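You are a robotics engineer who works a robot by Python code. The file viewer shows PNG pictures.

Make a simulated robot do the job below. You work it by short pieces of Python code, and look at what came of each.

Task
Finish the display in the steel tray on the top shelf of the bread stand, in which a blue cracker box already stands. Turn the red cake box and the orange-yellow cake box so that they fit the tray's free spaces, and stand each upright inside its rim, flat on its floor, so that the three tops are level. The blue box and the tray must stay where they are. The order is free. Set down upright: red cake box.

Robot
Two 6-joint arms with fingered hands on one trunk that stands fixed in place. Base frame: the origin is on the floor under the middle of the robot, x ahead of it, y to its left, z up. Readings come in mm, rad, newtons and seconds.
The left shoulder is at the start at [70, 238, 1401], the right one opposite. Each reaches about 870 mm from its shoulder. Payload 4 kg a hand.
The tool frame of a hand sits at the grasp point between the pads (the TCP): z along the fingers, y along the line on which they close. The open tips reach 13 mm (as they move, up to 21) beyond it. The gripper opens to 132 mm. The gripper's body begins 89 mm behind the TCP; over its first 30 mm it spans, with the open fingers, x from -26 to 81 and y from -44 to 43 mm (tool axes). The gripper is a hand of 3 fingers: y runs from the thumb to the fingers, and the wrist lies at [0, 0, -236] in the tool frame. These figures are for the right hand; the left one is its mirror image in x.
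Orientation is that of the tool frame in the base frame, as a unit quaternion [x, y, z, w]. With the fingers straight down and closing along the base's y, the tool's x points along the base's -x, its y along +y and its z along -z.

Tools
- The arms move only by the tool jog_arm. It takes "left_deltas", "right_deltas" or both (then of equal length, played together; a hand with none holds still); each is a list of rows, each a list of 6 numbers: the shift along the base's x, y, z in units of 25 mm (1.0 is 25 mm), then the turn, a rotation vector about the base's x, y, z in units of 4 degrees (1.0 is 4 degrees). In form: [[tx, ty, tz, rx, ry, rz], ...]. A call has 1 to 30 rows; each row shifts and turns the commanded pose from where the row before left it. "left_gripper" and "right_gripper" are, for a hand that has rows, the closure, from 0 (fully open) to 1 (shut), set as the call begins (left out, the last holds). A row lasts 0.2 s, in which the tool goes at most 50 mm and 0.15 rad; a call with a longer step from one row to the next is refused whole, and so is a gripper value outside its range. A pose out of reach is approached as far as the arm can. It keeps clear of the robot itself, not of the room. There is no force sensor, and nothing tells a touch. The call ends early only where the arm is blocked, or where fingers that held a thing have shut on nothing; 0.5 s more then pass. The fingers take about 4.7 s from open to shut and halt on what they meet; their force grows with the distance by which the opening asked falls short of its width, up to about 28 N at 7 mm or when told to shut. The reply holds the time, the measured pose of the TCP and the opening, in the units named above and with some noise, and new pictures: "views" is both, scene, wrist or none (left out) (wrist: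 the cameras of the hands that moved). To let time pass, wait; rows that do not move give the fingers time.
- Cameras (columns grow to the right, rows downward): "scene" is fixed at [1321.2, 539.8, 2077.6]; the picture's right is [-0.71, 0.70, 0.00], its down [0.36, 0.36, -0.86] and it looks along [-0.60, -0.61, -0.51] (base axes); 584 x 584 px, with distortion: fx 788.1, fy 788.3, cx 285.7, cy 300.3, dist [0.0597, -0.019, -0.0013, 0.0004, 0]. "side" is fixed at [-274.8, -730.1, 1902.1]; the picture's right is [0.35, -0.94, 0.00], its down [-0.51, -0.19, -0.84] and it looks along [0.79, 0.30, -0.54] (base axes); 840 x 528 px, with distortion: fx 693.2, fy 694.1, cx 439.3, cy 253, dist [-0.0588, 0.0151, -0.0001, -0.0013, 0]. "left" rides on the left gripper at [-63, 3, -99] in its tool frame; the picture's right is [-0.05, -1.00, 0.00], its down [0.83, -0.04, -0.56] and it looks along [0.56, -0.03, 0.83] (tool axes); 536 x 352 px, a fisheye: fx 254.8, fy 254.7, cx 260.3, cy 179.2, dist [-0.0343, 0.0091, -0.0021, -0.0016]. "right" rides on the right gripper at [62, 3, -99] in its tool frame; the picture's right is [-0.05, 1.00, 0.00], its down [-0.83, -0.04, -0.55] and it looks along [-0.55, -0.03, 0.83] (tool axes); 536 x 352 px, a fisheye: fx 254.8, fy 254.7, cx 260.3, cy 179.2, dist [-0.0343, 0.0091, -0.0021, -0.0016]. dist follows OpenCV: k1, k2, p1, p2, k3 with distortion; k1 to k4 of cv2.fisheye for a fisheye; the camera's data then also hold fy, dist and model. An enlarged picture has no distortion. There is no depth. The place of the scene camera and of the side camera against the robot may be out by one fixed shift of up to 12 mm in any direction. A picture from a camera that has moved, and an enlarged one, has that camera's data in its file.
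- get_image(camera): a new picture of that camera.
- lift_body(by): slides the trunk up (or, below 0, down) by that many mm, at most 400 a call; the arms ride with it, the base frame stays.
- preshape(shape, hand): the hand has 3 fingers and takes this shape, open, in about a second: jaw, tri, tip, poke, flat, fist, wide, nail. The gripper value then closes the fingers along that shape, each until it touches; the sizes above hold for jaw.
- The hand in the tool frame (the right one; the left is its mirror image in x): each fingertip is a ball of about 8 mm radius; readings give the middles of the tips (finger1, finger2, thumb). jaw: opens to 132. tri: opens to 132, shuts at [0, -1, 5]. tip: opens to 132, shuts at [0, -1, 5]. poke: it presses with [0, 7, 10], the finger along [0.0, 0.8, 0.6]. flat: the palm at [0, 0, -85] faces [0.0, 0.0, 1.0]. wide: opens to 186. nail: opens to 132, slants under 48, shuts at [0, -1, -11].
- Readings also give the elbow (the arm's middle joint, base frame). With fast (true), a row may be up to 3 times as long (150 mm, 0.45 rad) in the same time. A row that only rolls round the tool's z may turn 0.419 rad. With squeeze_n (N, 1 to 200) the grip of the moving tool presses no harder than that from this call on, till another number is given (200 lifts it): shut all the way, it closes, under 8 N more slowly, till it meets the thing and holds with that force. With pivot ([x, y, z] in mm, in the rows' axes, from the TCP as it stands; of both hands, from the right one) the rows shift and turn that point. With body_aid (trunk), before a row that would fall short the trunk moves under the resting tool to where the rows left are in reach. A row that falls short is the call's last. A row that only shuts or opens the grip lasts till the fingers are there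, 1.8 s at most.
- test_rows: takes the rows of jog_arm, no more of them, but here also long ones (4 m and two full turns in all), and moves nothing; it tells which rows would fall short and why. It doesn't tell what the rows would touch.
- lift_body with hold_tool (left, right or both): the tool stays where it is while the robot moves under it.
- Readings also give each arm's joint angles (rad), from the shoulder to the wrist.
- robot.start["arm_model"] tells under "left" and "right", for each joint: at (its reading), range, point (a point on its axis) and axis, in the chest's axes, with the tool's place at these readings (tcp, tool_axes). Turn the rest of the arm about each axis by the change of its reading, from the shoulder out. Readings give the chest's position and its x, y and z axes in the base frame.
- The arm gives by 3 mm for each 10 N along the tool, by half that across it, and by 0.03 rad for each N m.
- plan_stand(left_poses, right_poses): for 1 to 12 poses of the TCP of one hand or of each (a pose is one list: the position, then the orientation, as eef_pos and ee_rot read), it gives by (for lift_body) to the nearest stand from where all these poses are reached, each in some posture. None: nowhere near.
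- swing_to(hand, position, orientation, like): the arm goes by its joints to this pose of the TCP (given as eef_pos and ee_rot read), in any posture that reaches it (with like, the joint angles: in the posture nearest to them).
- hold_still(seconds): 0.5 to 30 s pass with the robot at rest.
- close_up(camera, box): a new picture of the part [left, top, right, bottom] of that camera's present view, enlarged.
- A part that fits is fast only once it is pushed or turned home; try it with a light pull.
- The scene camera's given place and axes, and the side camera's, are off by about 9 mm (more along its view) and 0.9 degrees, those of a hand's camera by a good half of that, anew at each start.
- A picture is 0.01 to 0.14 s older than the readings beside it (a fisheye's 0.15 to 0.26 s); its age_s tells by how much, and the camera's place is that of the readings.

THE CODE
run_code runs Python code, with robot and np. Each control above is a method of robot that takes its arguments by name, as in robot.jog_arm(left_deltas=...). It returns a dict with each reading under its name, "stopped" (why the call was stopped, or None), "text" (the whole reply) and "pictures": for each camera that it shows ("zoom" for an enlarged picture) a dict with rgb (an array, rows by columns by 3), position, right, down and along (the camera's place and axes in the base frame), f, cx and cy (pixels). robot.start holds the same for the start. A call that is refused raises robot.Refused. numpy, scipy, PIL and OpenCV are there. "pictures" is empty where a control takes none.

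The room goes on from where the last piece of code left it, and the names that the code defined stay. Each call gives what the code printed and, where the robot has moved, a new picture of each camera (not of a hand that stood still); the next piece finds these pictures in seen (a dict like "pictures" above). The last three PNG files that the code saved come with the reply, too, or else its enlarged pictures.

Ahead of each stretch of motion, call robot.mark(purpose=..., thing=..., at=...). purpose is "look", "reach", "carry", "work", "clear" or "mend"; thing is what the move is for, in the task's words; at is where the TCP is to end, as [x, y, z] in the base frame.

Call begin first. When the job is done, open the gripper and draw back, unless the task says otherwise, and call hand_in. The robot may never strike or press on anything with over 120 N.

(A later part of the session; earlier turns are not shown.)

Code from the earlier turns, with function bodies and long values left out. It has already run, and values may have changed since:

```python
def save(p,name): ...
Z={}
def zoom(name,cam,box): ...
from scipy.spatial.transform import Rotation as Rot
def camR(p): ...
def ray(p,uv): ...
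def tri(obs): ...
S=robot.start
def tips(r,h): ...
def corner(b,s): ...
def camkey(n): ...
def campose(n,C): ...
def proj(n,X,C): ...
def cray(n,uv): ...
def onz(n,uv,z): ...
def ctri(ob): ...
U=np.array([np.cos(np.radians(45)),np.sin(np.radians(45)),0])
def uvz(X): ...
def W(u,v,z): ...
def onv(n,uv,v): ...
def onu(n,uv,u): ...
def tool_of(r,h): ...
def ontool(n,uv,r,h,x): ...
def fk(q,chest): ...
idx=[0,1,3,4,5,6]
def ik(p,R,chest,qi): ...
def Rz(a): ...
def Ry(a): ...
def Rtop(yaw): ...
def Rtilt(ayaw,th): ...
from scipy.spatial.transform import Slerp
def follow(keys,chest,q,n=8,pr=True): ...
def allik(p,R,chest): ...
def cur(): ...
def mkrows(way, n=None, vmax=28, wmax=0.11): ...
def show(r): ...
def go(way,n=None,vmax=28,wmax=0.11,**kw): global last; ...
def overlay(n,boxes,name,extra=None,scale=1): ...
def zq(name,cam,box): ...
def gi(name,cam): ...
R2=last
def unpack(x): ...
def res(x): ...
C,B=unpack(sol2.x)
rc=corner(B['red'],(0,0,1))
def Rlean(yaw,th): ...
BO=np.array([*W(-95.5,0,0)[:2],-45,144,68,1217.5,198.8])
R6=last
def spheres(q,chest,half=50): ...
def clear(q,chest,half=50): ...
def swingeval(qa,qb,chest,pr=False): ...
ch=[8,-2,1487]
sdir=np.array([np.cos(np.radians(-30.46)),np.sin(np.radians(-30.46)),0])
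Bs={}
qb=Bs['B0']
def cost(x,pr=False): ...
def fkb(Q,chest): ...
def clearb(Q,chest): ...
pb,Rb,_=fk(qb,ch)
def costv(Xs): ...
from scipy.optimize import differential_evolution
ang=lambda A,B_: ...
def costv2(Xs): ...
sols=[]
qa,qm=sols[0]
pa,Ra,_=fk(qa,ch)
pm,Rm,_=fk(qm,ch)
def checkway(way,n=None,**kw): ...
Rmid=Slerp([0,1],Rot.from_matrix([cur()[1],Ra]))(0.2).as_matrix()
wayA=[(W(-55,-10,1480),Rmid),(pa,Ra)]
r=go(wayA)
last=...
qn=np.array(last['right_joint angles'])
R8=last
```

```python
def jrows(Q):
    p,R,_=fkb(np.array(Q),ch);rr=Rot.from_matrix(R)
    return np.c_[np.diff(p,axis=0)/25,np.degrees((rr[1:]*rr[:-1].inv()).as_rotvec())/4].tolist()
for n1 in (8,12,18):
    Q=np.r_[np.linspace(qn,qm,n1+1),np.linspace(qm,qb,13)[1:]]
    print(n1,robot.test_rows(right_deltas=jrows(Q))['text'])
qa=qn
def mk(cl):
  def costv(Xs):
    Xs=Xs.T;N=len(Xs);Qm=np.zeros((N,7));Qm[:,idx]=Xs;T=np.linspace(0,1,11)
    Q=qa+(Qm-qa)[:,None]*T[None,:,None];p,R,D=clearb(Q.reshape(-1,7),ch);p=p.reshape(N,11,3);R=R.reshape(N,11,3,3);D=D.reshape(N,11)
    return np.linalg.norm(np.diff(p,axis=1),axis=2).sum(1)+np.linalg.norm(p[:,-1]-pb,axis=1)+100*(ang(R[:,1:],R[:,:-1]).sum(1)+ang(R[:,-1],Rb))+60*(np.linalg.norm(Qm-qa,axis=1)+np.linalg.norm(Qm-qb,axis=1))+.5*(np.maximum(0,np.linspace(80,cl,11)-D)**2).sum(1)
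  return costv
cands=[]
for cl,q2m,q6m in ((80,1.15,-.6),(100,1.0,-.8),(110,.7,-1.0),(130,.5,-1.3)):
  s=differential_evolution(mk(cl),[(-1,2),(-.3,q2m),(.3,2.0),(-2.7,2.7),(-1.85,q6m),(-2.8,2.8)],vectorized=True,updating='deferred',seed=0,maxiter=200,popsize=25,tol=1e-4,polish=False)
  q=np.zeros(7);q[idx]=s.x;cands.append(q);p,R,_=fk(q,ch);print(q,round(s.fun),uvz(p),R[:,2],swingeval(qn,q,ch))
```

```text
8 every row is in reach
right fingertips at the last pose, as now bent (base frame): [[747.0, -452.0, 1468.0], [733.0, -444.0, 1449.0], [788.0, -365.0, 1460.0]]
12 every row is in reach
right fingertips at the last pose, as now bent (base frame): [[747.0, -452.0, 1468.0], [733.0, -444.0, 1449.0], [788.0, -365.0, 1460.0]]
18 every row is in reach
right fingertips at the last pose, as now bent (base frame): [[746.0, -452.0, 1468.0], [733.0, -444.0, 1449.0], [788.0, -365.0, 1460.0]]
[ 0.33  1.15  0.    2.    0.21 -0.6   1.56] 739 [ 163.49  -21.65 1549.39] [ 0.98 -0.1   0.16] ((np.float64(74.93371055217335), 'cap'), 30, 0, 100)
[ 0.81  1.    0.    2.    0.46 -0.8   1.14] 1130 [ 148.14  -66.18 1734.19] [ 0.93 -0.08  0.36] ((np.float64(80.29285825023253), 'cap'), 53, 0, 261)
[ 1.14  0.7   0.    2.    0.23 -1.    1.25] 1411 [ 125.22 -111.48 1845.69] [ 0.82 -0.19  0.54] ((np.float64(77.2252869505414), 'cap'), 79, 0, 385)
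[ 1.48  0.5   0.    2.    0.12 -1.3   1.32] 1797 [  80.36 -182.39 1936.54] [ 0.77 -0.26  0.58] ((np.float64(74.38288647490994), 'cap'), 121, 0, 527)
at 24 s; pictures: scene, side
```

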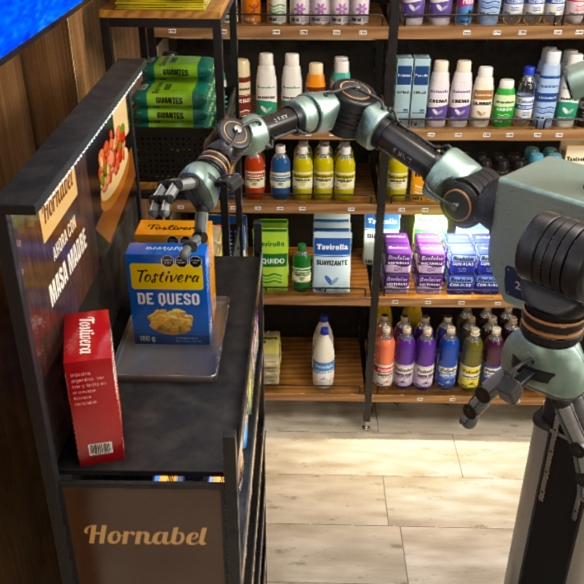

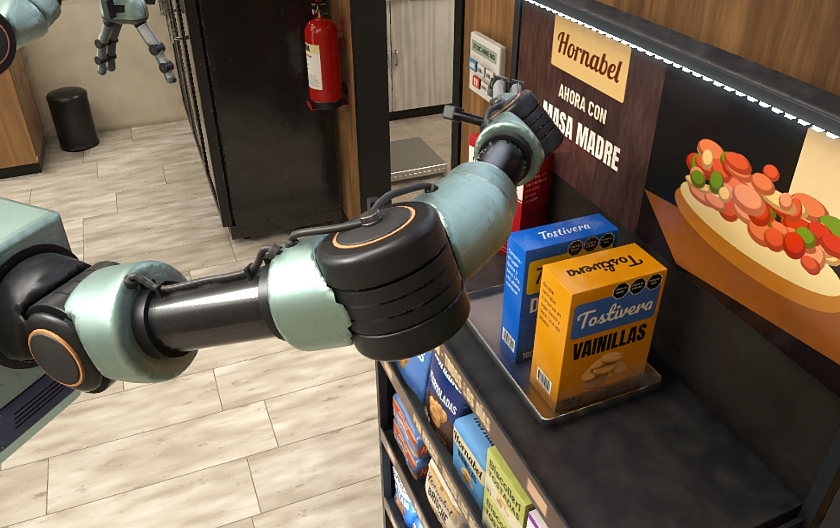

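```python
tt=np.r_[0,np.cumsum([.6,1,1,1,1,1,1,.7])];tt/=tt[-1]
rows=jrows(qn+(qm-qn)*tt[:,None]);print(np.array(rows))
tail=jrows(np.linspace(qm,qb,13))
t=robot.test_rows(right_deltas=rows+tail)['text'];print(t)
if t.startswith('every') and np.linalg.norm(np.array(rows)[:,3:],axis=1).max()<2.14:
    last=robot.jog_arm(right_deltas=rows);show(last);print(qm)
```

```text
[[ 0.21  0.21  0.13  1.17 -0.94 -0.36]
 [ 0.27  0.27  0.24  1.97 -1.39 -0.72]
 [ 0.16  0.18  0.21  2.   -1.13 -0.84]
 [ 0.07  0.12  0.13  2.02 -0.85 -0.9 ]
 [-0.    0.11  0.02  2.03 -0.55 -0.9 ]
 [-0.07  0.15 -0.12  2.01 -0.24 -0.84]
 [-0.12  0.25 -0.25  1.97  0.05 -0.73]
 [-0.12  0.26 -0.24  1.34  0.19 -0.41]]
every row is in reach
right fingertips at the last pose, as now bent (base frame): [[747.0, -452.0, 1468.0], [733.0, -444.0, 1449.0], [788.0, -365.0, 1460.0]]
at 24 s; pictures: scene, side
```

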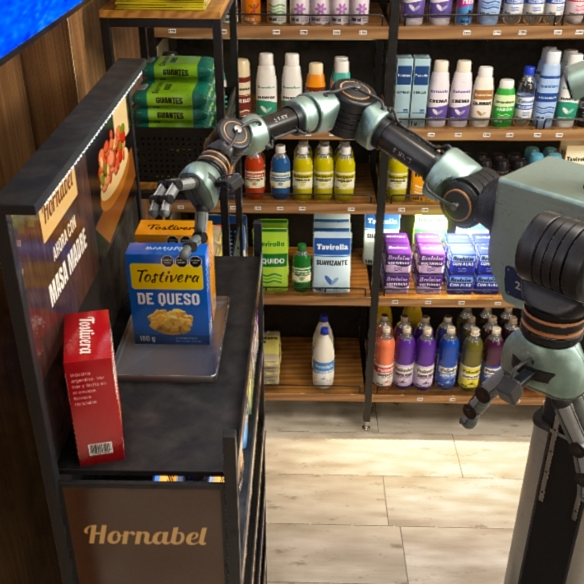

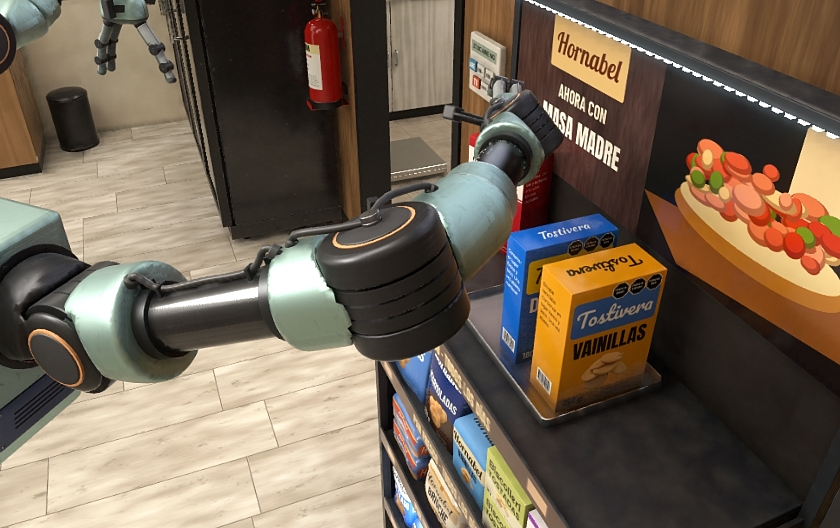

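```python
tt=np.r_[0,np.cumsum([.6,1,1,1,1,1,1,1,1,.8])];tt/=tt[-1]
rows=jrows(qn+(qm-qn)*tt[:,None])
t=robot.test_rows(right_deltas=rows+tail)['text'];print(t,np.linalg.norm(np.array(rows)[:,3:],axis=1).max())
if t.startswith('every') and np.linalg.norm(np.array(rows)[:,3:],axis=1).max()<2.14:
    last=robot.jog_arm(right_deltas=rows);show(last);print(qm)
```

```text
every row is in reach
right fingertips at the last pose, as now bent (base frame): [[747.0, -452.0, 1468.0], [733.0, -444.0, 1449.0], [788.0, -365.0, 1460.0]] 1.9647160790940177
stopped None t 26.9 pos [ 630.7 -416.5 1524.2] uvz [ 182.08  -62.72 1524.2 ] w 77.6 q [ 0.18  1.18  0.    2.1  -0.06 -0.55  2.32] chest [4.3, -0.4, 1490.9]
 tool x [-0.165, 0.463, 0.871] y [-0.113, -0.886, 0.45] z [0.98, -0.024, 0.198] tips [[12.5, 46.7, 5.1], [-11.8, 47.0, 5.0], [-0.9, -48.5, 3.5]]
[ 0.2   1.15  0.    2.1  -0.01 -0.55  2.24]
at 27 s; pictures: scene, right, side
```

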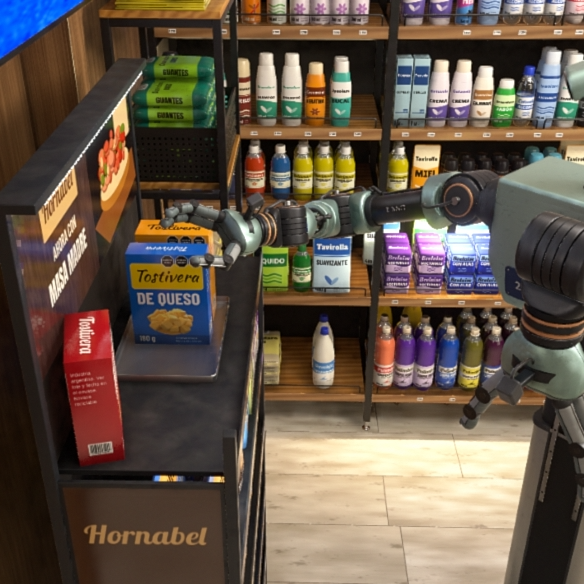

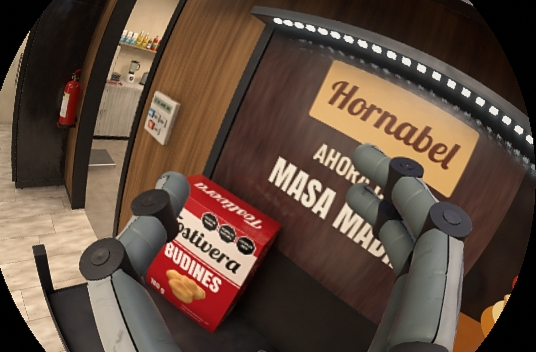

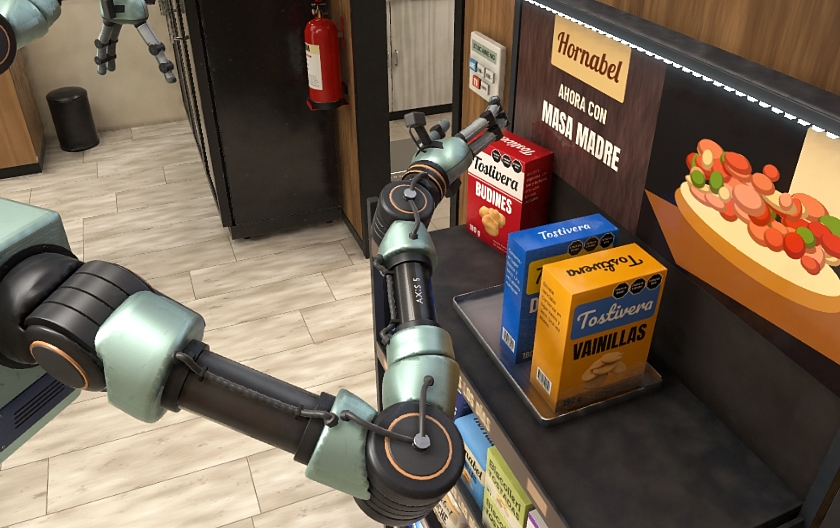

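```python
TH=45;AY=-30.46
wayB=[(rc-42*sdir+[0,0,30],Rtilt(AY,TH))]
checkway(wayB)
rows,_,_=mkrows(wayB)
if robot.test_rows(right_deltas=rows)['text'].startswith('every'):
    last=robot.preshape(shape='wide',hand='right');show(last)
    r=go(wayB,right_gripper=0.12);R9=last
    gi('r_9','right');overlay('r_9',[B['red']],'a.png',tips(last,'right'),2)
    zq('sd_9','side',[420,70,580,200]);overlay('sd_9',[],'b.png',tips(last,'right'))
    zq('sc_9','scene',[50,230,210,390]);overlay('sc_9',[],'c.png',tips(last,'right'))
```

```text
0 [ 182.08  -62.72 1524.2 ] [ 0.18  1.18  0.    2.1  -0.04 -0.54  2.31] 0.0 78 blue
1 [ 184.29  -60.62 1522.51] [ 0.22  1.13  0.    2.1   0.03 -0.58  2.2 ] 0.0 80 blue
2 [ 188.72  -56.41 1519.14] [ 0.28  1.03  0.    2.09  0.13 -0.65  2.05] 0.0 85 blue
3 [ 195.37  -50.1  1514.08] [ 0.36  0.91  0.    2.08  0.21 -0.77  1.9 ] 0.0 92 blue
4 [ 204.23  -41.69 1507.33] [ 0.46  0.77  0.    2.05  0.22 -0.93  1.78] 0.0 95 shelf
5 [ 213.09  -33.27 1500.58] [ 0.55  0.64  0.    2.01  0.19 -1.07  1.72] 0.0 91 shelf
6 [ 221.95  -24.86 1493.83] [ 0.63  0.54  0.    1.95  0.14 -1.19  1.68] 0.0 82 red
7 [ 230.81  -16.44 1487.08] [ 0.71  0.45  0.    1.89  0.08 -1.29  1.67] 0.0 70 red
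8 [ 239.67   -8.03 1480.33] [ 0.79  0.38  0.    1.81  0.02 -1.37  1.67] 0.0 58 red
9 [ 248.53    0.38 1473.59] [ 0.86  0.32  0.    1.71 -0.04 -1.44  1.68] 0.0 46 red
10 [ 257.39    8.8  1466.84] [ 0.94  0.27  0.    1.6  -0.09 -1.49  1.71] 0.0 36 red
11 [ 266.25   17.21 1460.09] [ 1.02  0.24  0.    1.48 -0.14 -1.54  1.74] 0.0 27 red
12 [ 275.11   25.62 1453.34] [ 1.1   0.21  0.    1.33 -0.17 -1.56  1.79] 0.0 19 red
13 [ 281.75   31.94 1448.28] [ 1.17  0.2   0.    1.2  -0.19 -1.57  1.83] 0.0 14 red
14 [ 286.18   36.14 1444.9 ] [ 1.23  0.19  0.    1.11 -0.2  -1.57  1.85] 0.0 10 red
15 [ 288.4    38.25 1443.22] [ 1.25  0.18  0.    1.05 -0.21 -1.57  1.87] 0.0 8 red
every row is in reach
right fingertips at the last pose, as now bent (base frame): [[765.0, -461.0, 1447.0], [750.0, -452.0, 1430.0], [805.0, -374.0, 1440.0]]
stopped None t 27.8 pos [ 630.7 -416.9 1524.4] uvz [ 181.8   -62.44 1524.4 ] w 153.2 q [ 0.18  1.18  0.    2.1  -0.05 -0.54  2.32] chest [4.1, -0.5, 1490.9]
 tool x [-0.166, 0.463, 0.871] y [-0.107, -0.886, 0.45] z [0.98, -0.018, 0.197] tips [[12.1, 101.7, -11.9], [-12.0, 100.9, -11.4], [-0.8, -96.3, -9.6]]
stopped None t 32.0 pos [ 776.9 -415.3 1442.3] uvz [ 286.31   39.81 1442.3 ] w 163.0 q [ 1.24  0.19  0.    1.08 -0.2  -1.58  1.87] chest [6.6, -0.7, 1491.9]
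 tool x [0.609, -0.359, 0.707] y [-0.508, -0.861, 0.001] z [0.609, -0.36, -0.707] tips [[11.7, 90.2, -4.7], [-12.2, 90.6, -4.1], [0.0, -91.0, -6.1]]
at 32 s; pictures: scene, right, side, a.png, b.png, c.png
```

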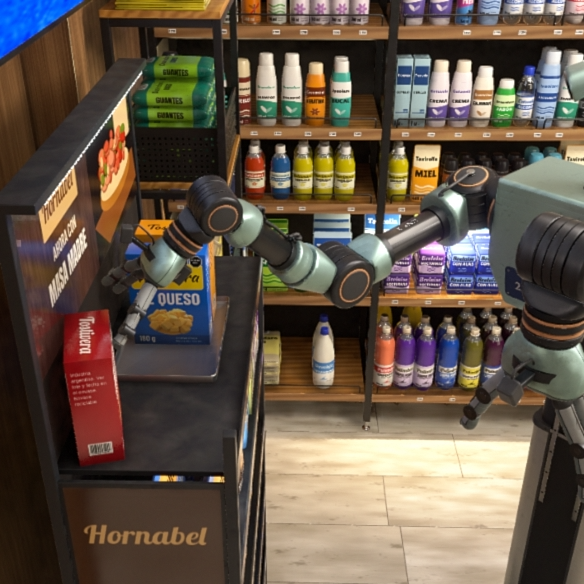

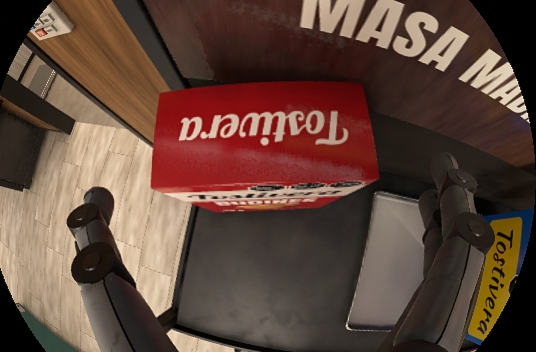

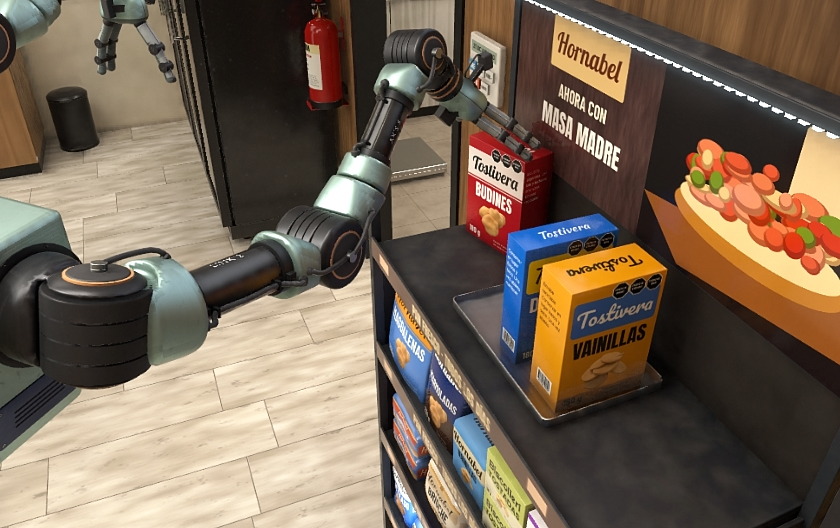

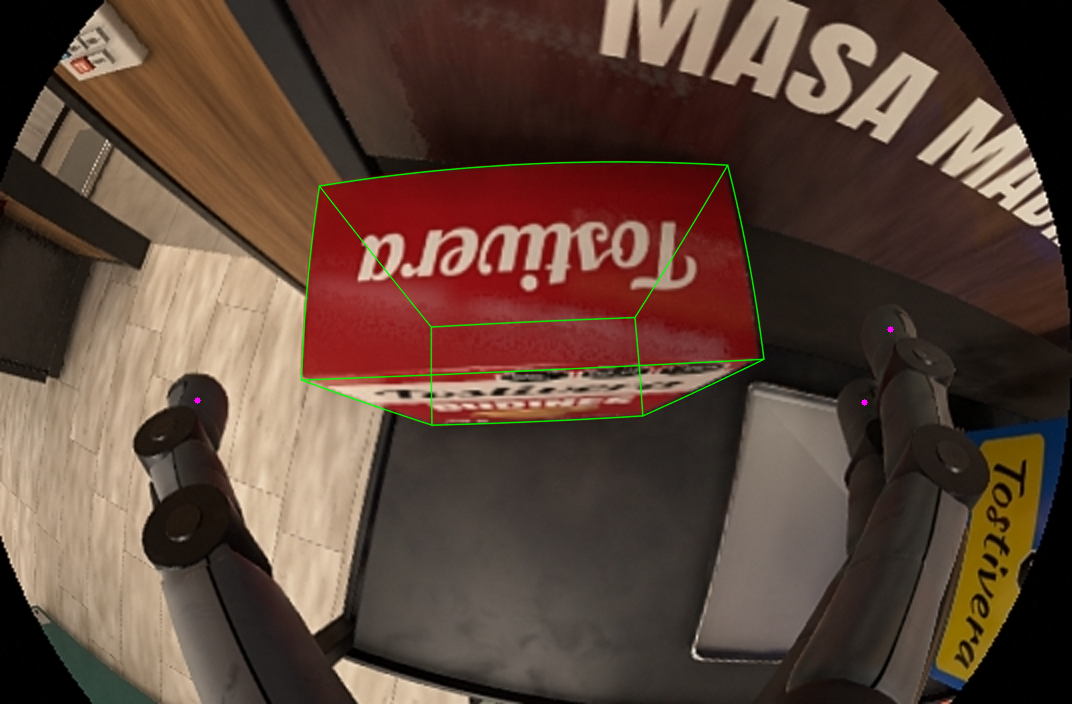

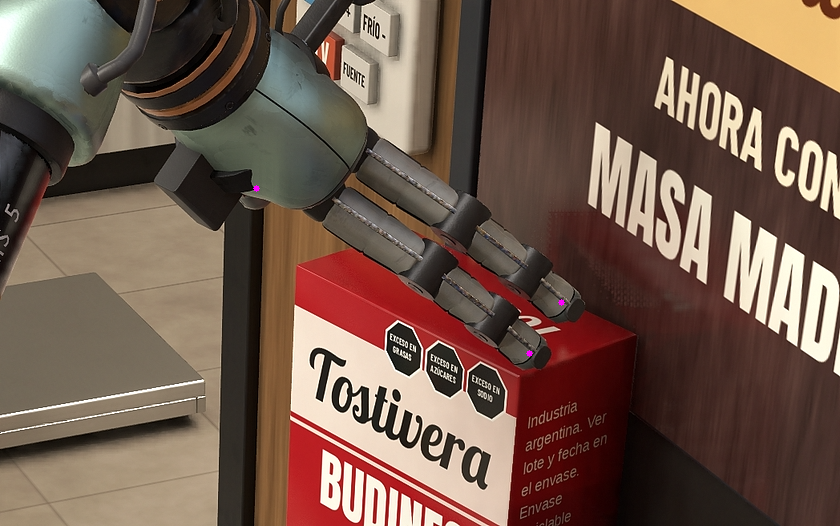

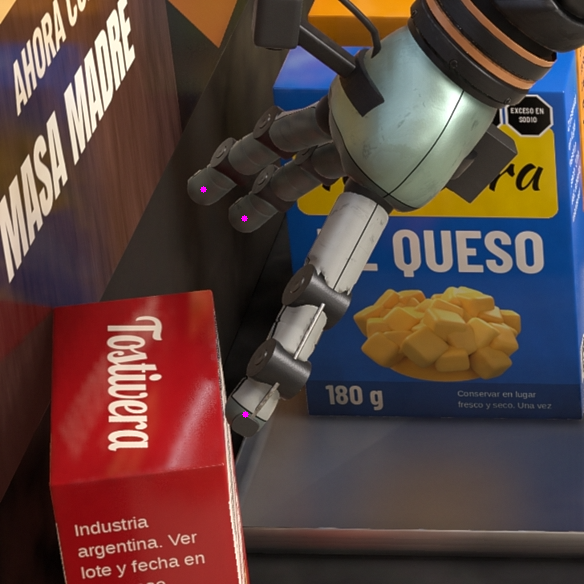

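```python
print('wide 163')
for uv,x in [((91.3,261),11.5),((79.8,215.3),10.5),((98.5,200),0),((477.3,228.3),23.5),((461.8,177.3),22.5),((444.7,164.5),12)]: print(ontool('r_9',uv,R9,'right',x))
print('jaw 132')
for uv,x in [((104,254),11.5),((114,200),10.5),((453,218),23.5),((429,168),22.5)]: print(ontool('r_0',uv,S,'right',x))
p,R=cur()
for a,b in (((91.3,261),(301,283)),((79.8,215.3),(262,358)),((477.3,228.3),(267,119)),((461.8,177.3),(222,151))):
    X,e=ctri([('r_9',a),('sc_9',b)]);print((X-p)@R,e)
for s_ in [(a,b,1) for a in (-1,1) for b in (-1,1)]: print(s_,(corner(B['red'],s_)-p)@R)
print('block',[ontool('sd_9',uv,R9,'right',x) for uv in ((155,181),(219,231)) for x in (-45,-55,-65)])
zoom('r_9z','right',[130,60,400,230]);zoom('r_9t','right',[40,170,200,352]);zoom('r_9f','right',[340,130,520,352])
```

```text
wide 163
[ 11.5  -59.72 -54.71]
[ 10.5  -81.76 -30.76]
[  0.   -90.58  -6.23]
[ 23.5   60.6  -59.42]
[ 22.5   75.54 -31.86]
[12.   89.66 -5.22]
jaw 132
[ 11.5  -56.95 -48.85]
[ 10.5  -68.77 -17.29]
[ 23.5   54.59 -51.19]
[ 22.5   63.48 -21.39]
[  9.21 -61.69 -53.81] [0.6 0.6]
[  8.37 -85.04 -27.97] [0.27 0.27]
[ 22.5   61.68 -59.22] [0.48 0.48]
[ 21.26  78.21 -29.52] [0.37 0.37]
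(-1, -1, 1) [-16.1   69.7   25.09]
(-1, 1, 1) [33.02 69.62 74.22]
(1, -1, 1) [-16.16 -74.58  24.9 ]
(1, 1, 1) [ 32.96 -74.66  74.03]
block [array([ -45.  ,   -6.77, -133.4 ]), array([ -55.  ,   43.52, -178.59]), array([ -65.  ,   93.82, -223.79]), array([ -45.  ,    7.21, -103.35]), array([ -55.  ,   56.64, -150.41]), array([ -65.  ,  106.07, -197.46])]
r_9z 1.60 times; it has an f, cx and cy of its own (536, 536, 3) {'position': array([ 752.3, -404.5, 1555.8]), 'right': array([-0.54, -0.84, -0.04]), 'down': array([-0.82,  0.53, -0.2 ]), 'along': array([ 0.18, -0.08, -0.98]), 'f': 408.8, 'cx': 255.9, 'cy': 340.5, 'age_s': 0.179}
r_9t 0.96 times; it has an f, cx and cy of its own (536, 536, 3) {'position': array([ 752.3, -404.5, 1555.8]), 'right': array([-0.54, -0.84, -0.04]), 'down': array([-0.82,  0.53, -0.2 ]), 'along': array([ 0.18, -0.08, -0.98]), 'f': 244.1, 'cx': 523.4, 'cy': 12.3, 'age_s': 0.179}
r_9f 0.85 times; it has an f, cx and cy of its own (536, 536, 3) {'position': array([ 752.3, -404.5, 1555.8]), 'right': array([-0.54, -0.84, -0.04]), 'down': array([-0.82,  0.53, -0.2 ]), 'along': array([ 0.18, -0.08, -0.98]), 'f': 215.5, 'cx': 73.7, 'cy': 73.7, 'age_s': 0.179}
at 32 s; pictures: 110_zoom.png, 111_zoom.png, 112_zoom.png
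```

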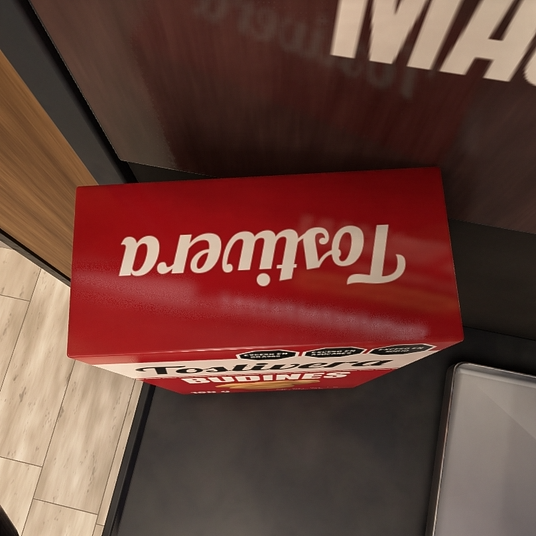

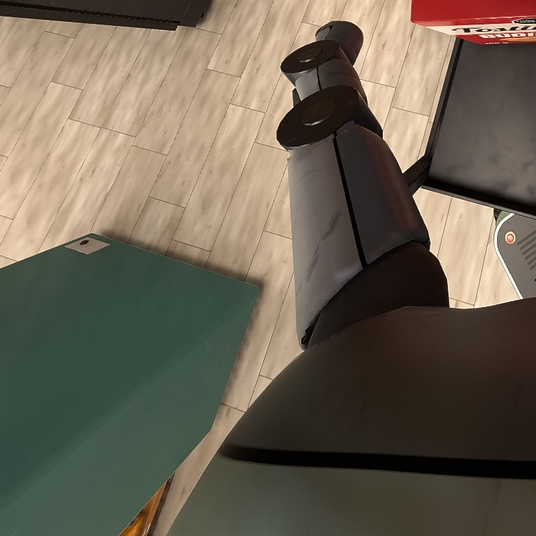

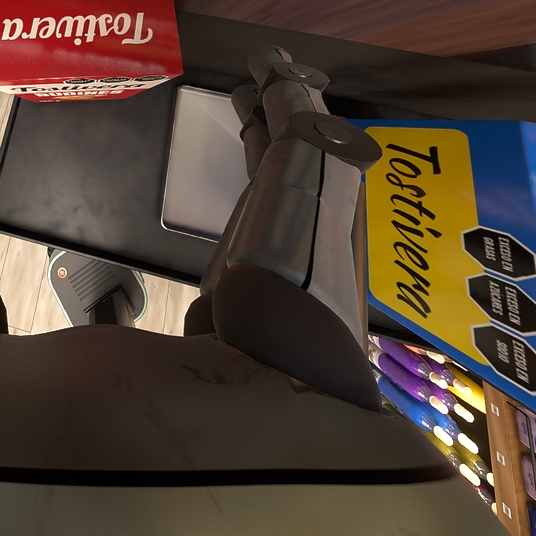

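```python
# mean camera-in-tool pose from all readings
prs=[(S,'r_0'),(R2,'r_2'),(R6,'r_6'),(R8,'r_8'),(R9,'r_9')]
ct=np.array([(Z[n]['position']-tool_of(r,'right')[0])@tool_of(r,'right')[1] for r,n in prs]);print(ct)
Rct=Rot.from_matrix([tool_of(r,'right')[1].T@camR(Z[n]) for r,n in prs]).mean().as_matrix()
def tool_from_cam(n):
    R=camR(Z[n])@Rct.T;return Z[n]['position']-R@np.array([62.2,3,-99]),R
p,R=cur();pc,Rc=tool_from_cam('r_9z');print(p,pc)
cs=[onz('r_9z',uv,1413.2) for uv in ((67,356),(464,341),(77,186),(441,167))]
for c in cs: print(c,(c-pc)@Rc,(c-p)@R)
fe=(cs[0]+cs[1])/2;print(fe,corner(B['red'],(0,-1,1)),np.degrees(np.arctan2(*(cs[0]+cs[2]-cs[1]-cs[3])[1::-1])),np.linalg.norm(cs[0]-cs[1]))
TH=42;Rg=Rtilt(AY,TH)
fe=fe+(p-pc)
gr=fe-Rg@np.array([-7,0,-23.5]);print(gr,uvz(gr))
boxc=fe+34*sdir   # top centre of the box
def tcp_for(u,v,dz,ay): # TCP pose that puts the box's centre at u,v, raised by dz, hand heading ay
    Rr=Rz(ay-AY);return W(u,v,boxc[2]+dz)+Rr@(gr-boxc),Rr@Rg
keys=[(p,R,'s'),(gr,Rg,'grip'),(*tcp_for(292,50,8,AY),'out'),(*tcp_for(265,15,10,5),'m1'),(*tcp_for(225,0,30,35),'m2'),(*tcp_for(170,0,34,45),'m3'),(*tcp_for(92,0,30,45),'over'),(*tcp_for(92,0,2,45),'place')]
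keys.append((keys[-1][0]+[0,0,45]-15*U,Rtilt(45,50),'back'))
follow(keys,ch,np.array(last['right_joint angles']))
rows,_,_=mkrows([k[:2] for k in keys[1:]],30);print(robot.test_rows(right_deltas=rows)['text'])
```

```text
[[ 62.4    3.1  -97.89]
 [ 64.38   2.54 -99.7 ]
 [ 64.43   1.79 -98.03]
 [ 62.09   1.82 -97.28]
 [ 61.4    3.27 -99.11]]
[ 776.9 -415.3 1442.3] [ 776.28 -415.15 1441.83]
[ 820.65 -354.93 1413.2 ] [-14.77 -74.41  25.69] [-15.57 -74.24  25.51]
[ 747.58 -477.23 1413.2 ] [-15.52  68.05  24.99] [-16.23  68.22  24.99]
[ 879.36 -389.93 1413.2 ] [ 33.53 -73.99  74.04] [ 32.75 -73.92  73.84]
[ 806.32 -512.44 1413.2 ] [32.89 68.64 73.44] [32.2  68.72 73.42]
[ 784.12 -416.08 1413.2 ] [ 783.53 -416.4  1413.22] 59.168407578007006 142.46359633750762
[ 802.77 -426.83 1400.89] [ 296.45   66.26 1400.89]
grip [ 1.31  0.19  0.    0.81 -0.19 -1.43  1.89] err 0.0 elbow [  91.16 -317.76 1436.42] wrist [ 256.78  -86.87 1576.57]
out [ 1.22  0.19  0.    1.04 -0.19 -1.57  1.88] err 0.0 elbow [  89.13 -323.83 1407.03] wrist [ 249.05 -115.79 1584.57]
m1 [ 1.07  0.45  0.    1.3   0.48 -1.67  1.39] err 0.0 elbow [   5.   -293.92 1376.25] wrist [ 133.84  -95.09 1586.59]
m2 [ 1.2   0.61  0.    1.03  0.89 -1.79  0.86] err 0.0 elbow [ -33.93 -271.09 1422.32] wrist [  56.37  -29.72 1606.6 ]
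m3 [ 1.27  0.7   0.    0.88  0.99 -1.89  0.61] err 0.0 elbow [ -60.56 -263.88 1445.66] wrist [  -1.23    0.03 1610.6 ]
over [ 1.18  0.88  0.    0.94  1.15 -1.93  0.58] err 0.0 elbow [-116.91 -265.59 1438.08] wrist [ -79.23    0.03 1606.6 ]
place [ 1.08  0.9   0.    0.98  1.22 -1.88  0.58] err 0.0 elbow [-128.13 -270.17 1420.58] wrist [ -79.23    0.03 1578.6 ]
back [ 1.13  0.96  0.    0.94  1.36 -1.86  0.58] err 0.0 elbow [-144.78 -269.9  1436.35] wrist [-117.14    0.03 1599.88]
every row is in reach
right fingertips at the last pose, as now bent (base frame): [[659.0, -604.0, 1460.0], [648.0, -615.0, 1442.0], [525.0, -482.0, 1451.0]]
at 32 s; pictures: scene, side
```

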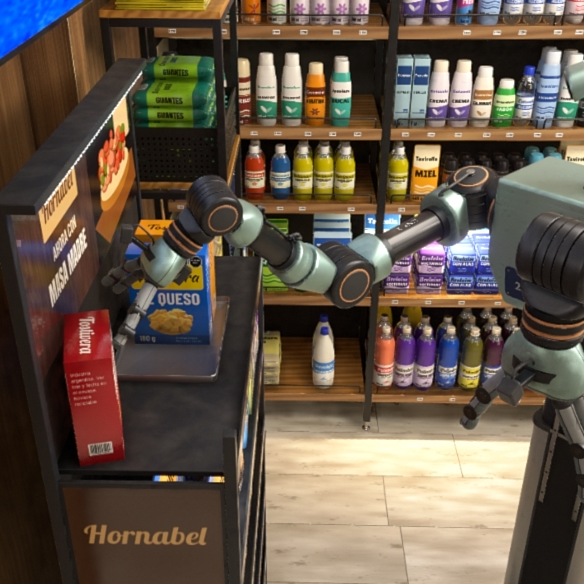

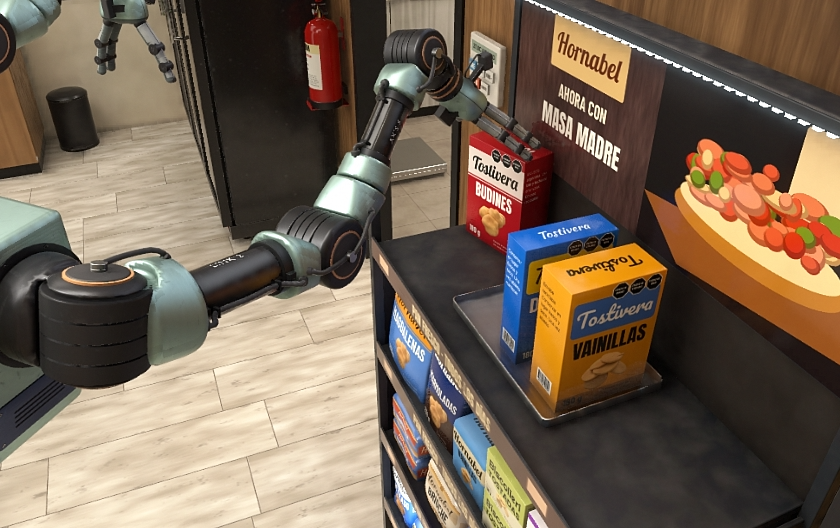

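```python
robot.mark(purpose='reach',thing='red cake box',at=gr.tolist())
AY=-30.6;Rg=Rtilt(AY,TH)
r=go([(gr,Rg)],n=6,right_gripper=0.05)
def boxintool(n):
    pc,Rc=tool_from_cam(n);return [np.round((corner(B['red'],s_)-pc)@Rc,1) for s_ in ((1,-1,1),(-1,-1,1))]
gi('r_10','right');overlay('r_10',[B['red']],'a.png',tips(last,'right'),2);print(boxintool('r_10'))
zq('sd_10','side',[440,90,600,220]);overlay('sd_10',[B['red']],'b.png',tips(last,'right'))
zq('sc_10','scene',[35,250,175,400]);overlay('sc_10',[B['red']],'c.png',tips(last,'right'))
```

```text
stopped None t 34.3 pos [ 803.  -426.3 1399.6] uvz [ 296.98   66.04 1399.6 ] w 177.0 q [ 1.3   0.19  0.    0.83 -0.2  -1.43  1.9 ] chest [6.6, -1.0, 1491.9]
 tool x [0.635, -0.38, 0.673] y [-0.512, -0.859, -0.002] z [0.579, -0.343, -0.74] tips [[11.7, 96.4, -8.6], [-11.7, 98.3, -8.8], [-0.4, -97.1, -12.3]]
[array([ -8.1, -70.9, -25.3]), array([ -7.4,  73.4, -24.8])]
at 34 s; pictures: scene, right, side, a.png, b.png, c.png
```

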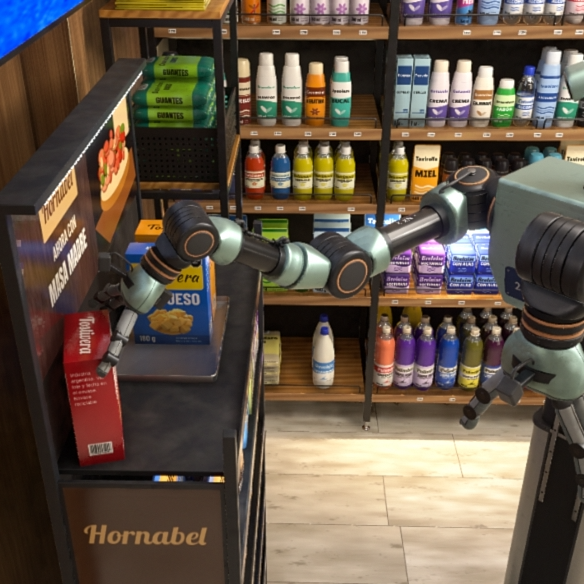

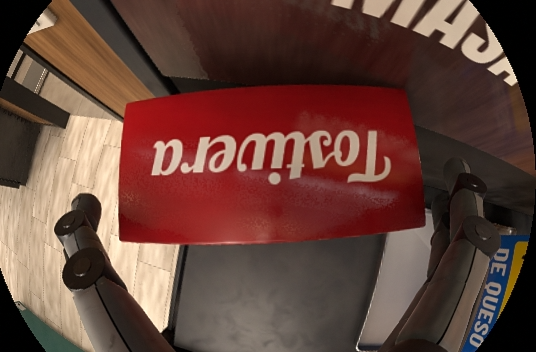

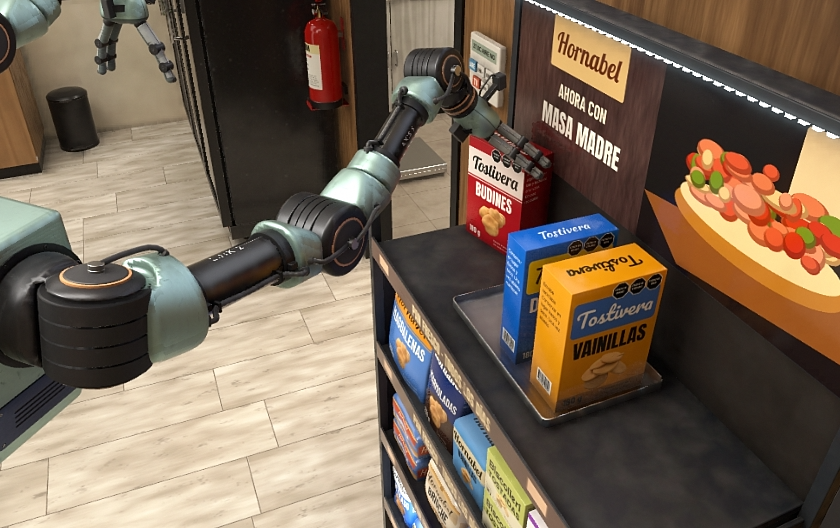

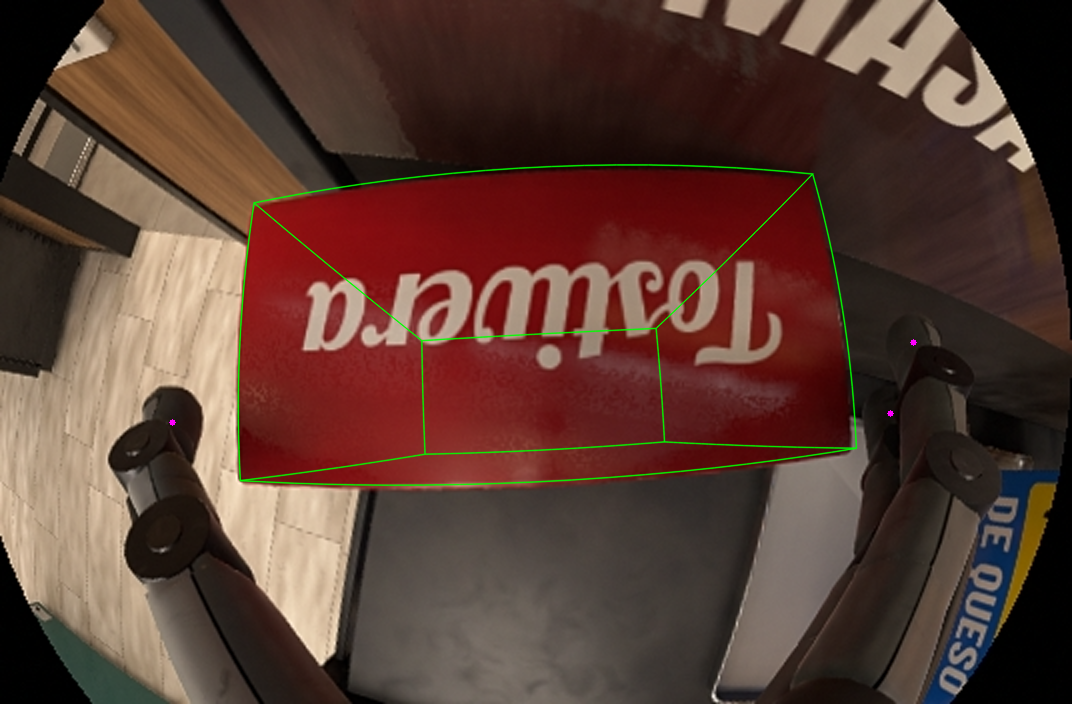

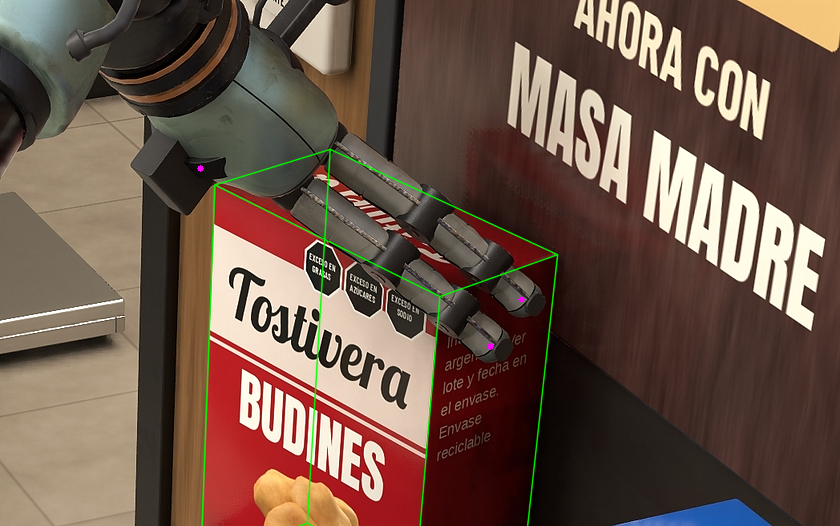

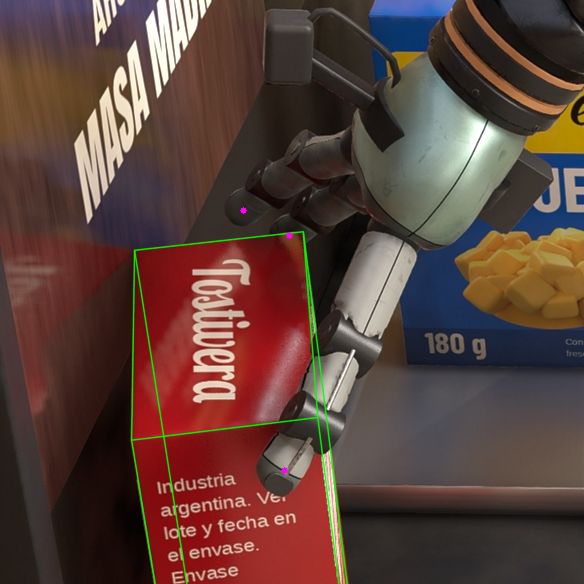

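```python
last=robot.jog_arm(right_deltas=[[0]*6],right_gripper=1,squeeze_n=24);show(last);R11=last
gi('r_11','right');overlay('r_11',[B['red']],'a.png',tips(last,'right'),2);print(boxintool('r_11'))
zq('sd_11','side',[440,90,600,220]);overlay('sd_11',[B['red']],'b.png',tips(last,'right'))
zq('sc_11','scene',[35,250,175,400]);overlay('sc_11',[B['red']],'c.png',tips(last,'right'))
```

```text
stopped None t 36.3 pos [ 803.2 -423.8 1400.9] uvz [ 298.89   64.42 1400.9 ] w 148.6 q [ 1.3   0.19  0.    0.82 -0.19 -1.43  1.9 ] chest [4.1, 0.6, 1491.3]
 tool x [0.638, -0.381, 0.669] y [-0.511, -0.859, -0.002] z [0.576, -0.341, -0.743] tips [[12.4, 78.3, 2.3], [-11.9, 80.0, 1.3], [0.0, -78.4, 1.3]]
[array([ -8.3, -70.7, -22.6]), array([ -7.2,  73.6, -22.3])]
at 36 s; pictures: scene, right, side, a.png, b.png, c.png
```

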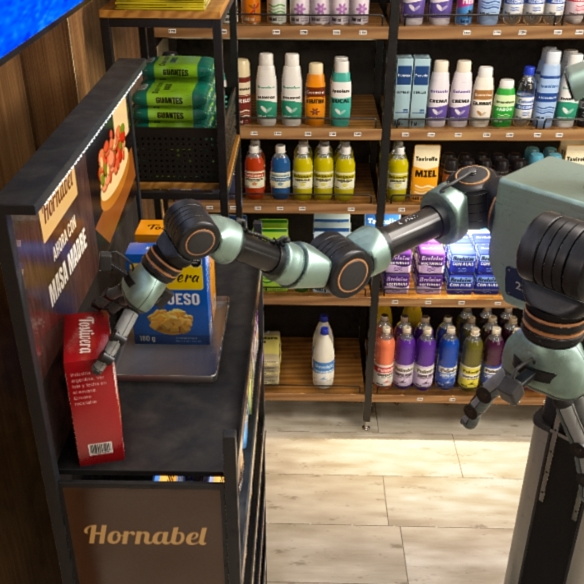

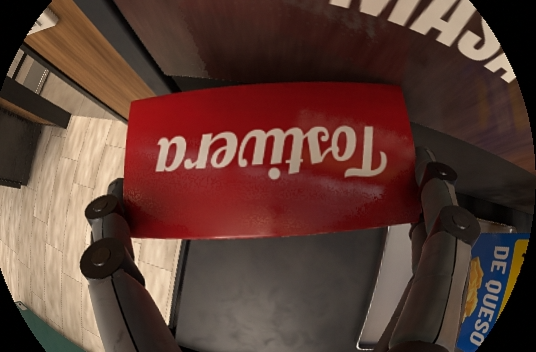

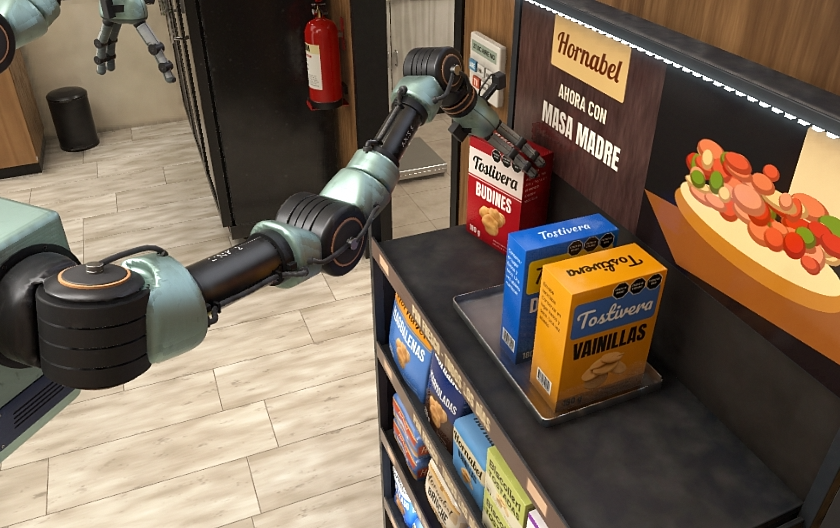

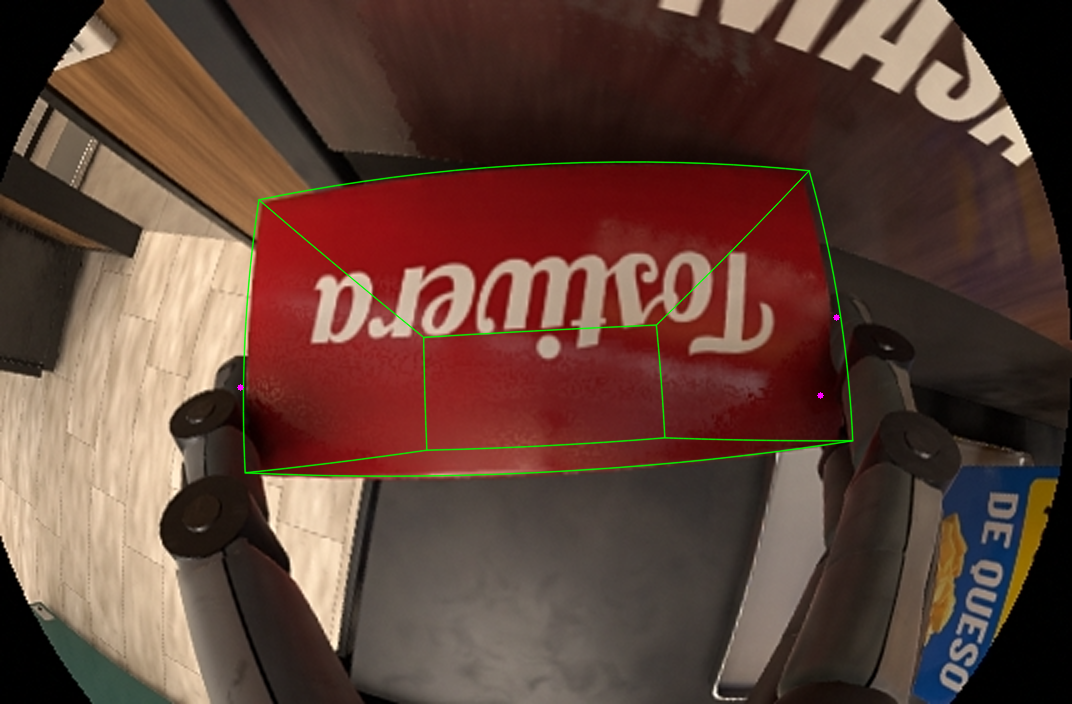

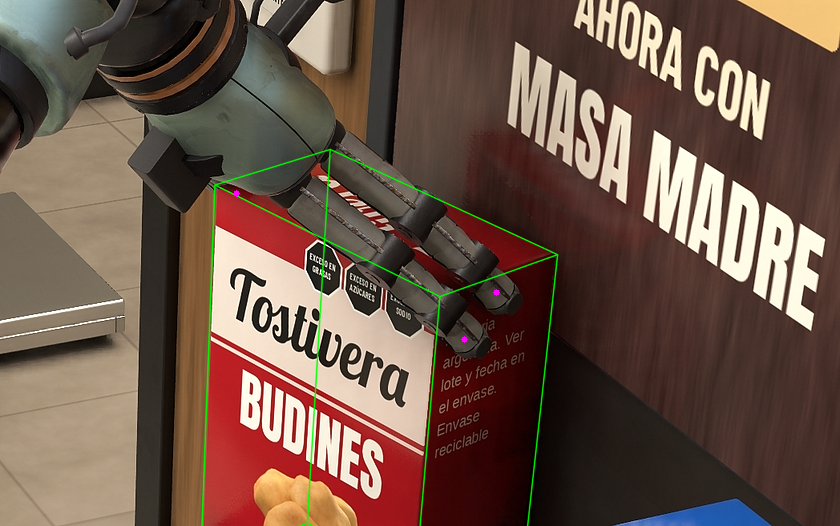

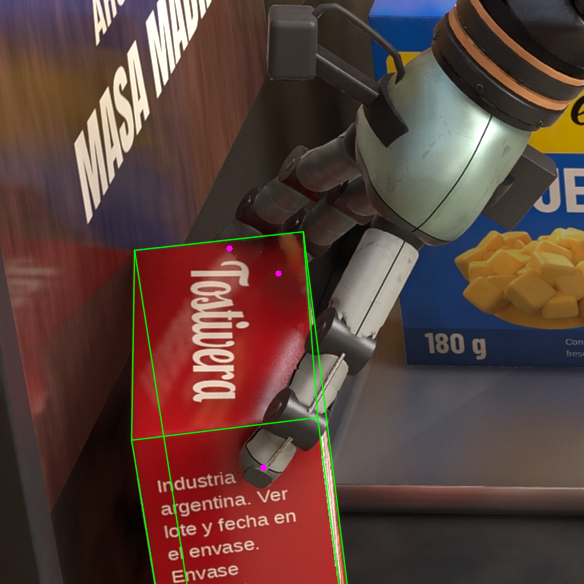

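```python
gr,Rg=cur()
pl=tcp_for(92,0,2,45)[0]
robot.mark(purpose='carry',thing='red cake box',at=pl.tolist())
r=go([tcp_for(296,70,8,AY),tcp_for(288,45,11,-22),tcp_for(272,20,12,-2)],n=9)
def redmodel():
    p,R=cur();Rr=R@Rg.T;c=p+Rr@(rc-gr);return np.array([c[0],c[1],59.4+np.degrees(Rot.from_matrix(Rr).as_rotvec()[2]),143,68.5,c[2]-198.3,198.3])
BR=redmodel();print(BR)
gi('r_12','right');overlay('r_12',[BR],'a.png',tips(last,'right'),2)
zq('sd_12','side',[400,90,600,290]);overlay('sd_12',[BR],'b.png',tips(last,'right'))
zq('sc_12','scene',[50,260,250,480]);overlay('sc_12',[BR],'c.png',tips(last,'right'))
```

```text
stopped None t 38.5 pos [ 739.7 -409.3 1410.8] uvz [ 264.25    9.26 1410.8 ] w 142.9 q [ 1.07  0.39  0.    1.31  0.35 -1.67  1.49] chest [5.9, -1.4, 1491.1]
 tool x [0.743, -0.023, 0.668] y [-0.033, -0.999, 0.002] z [0.668, -0.024, -0.744] tips [[12.3, 76.7, 3.5], [-11.7, 79.2, 1.6], [0.0, -78.8, 1.9]]
[ 753.64 -413.22   88.27  143.     68.5  1224.82  198.3 ]
at 39 s; pictures: scene, right, side, a.png, b.png, c.png
```

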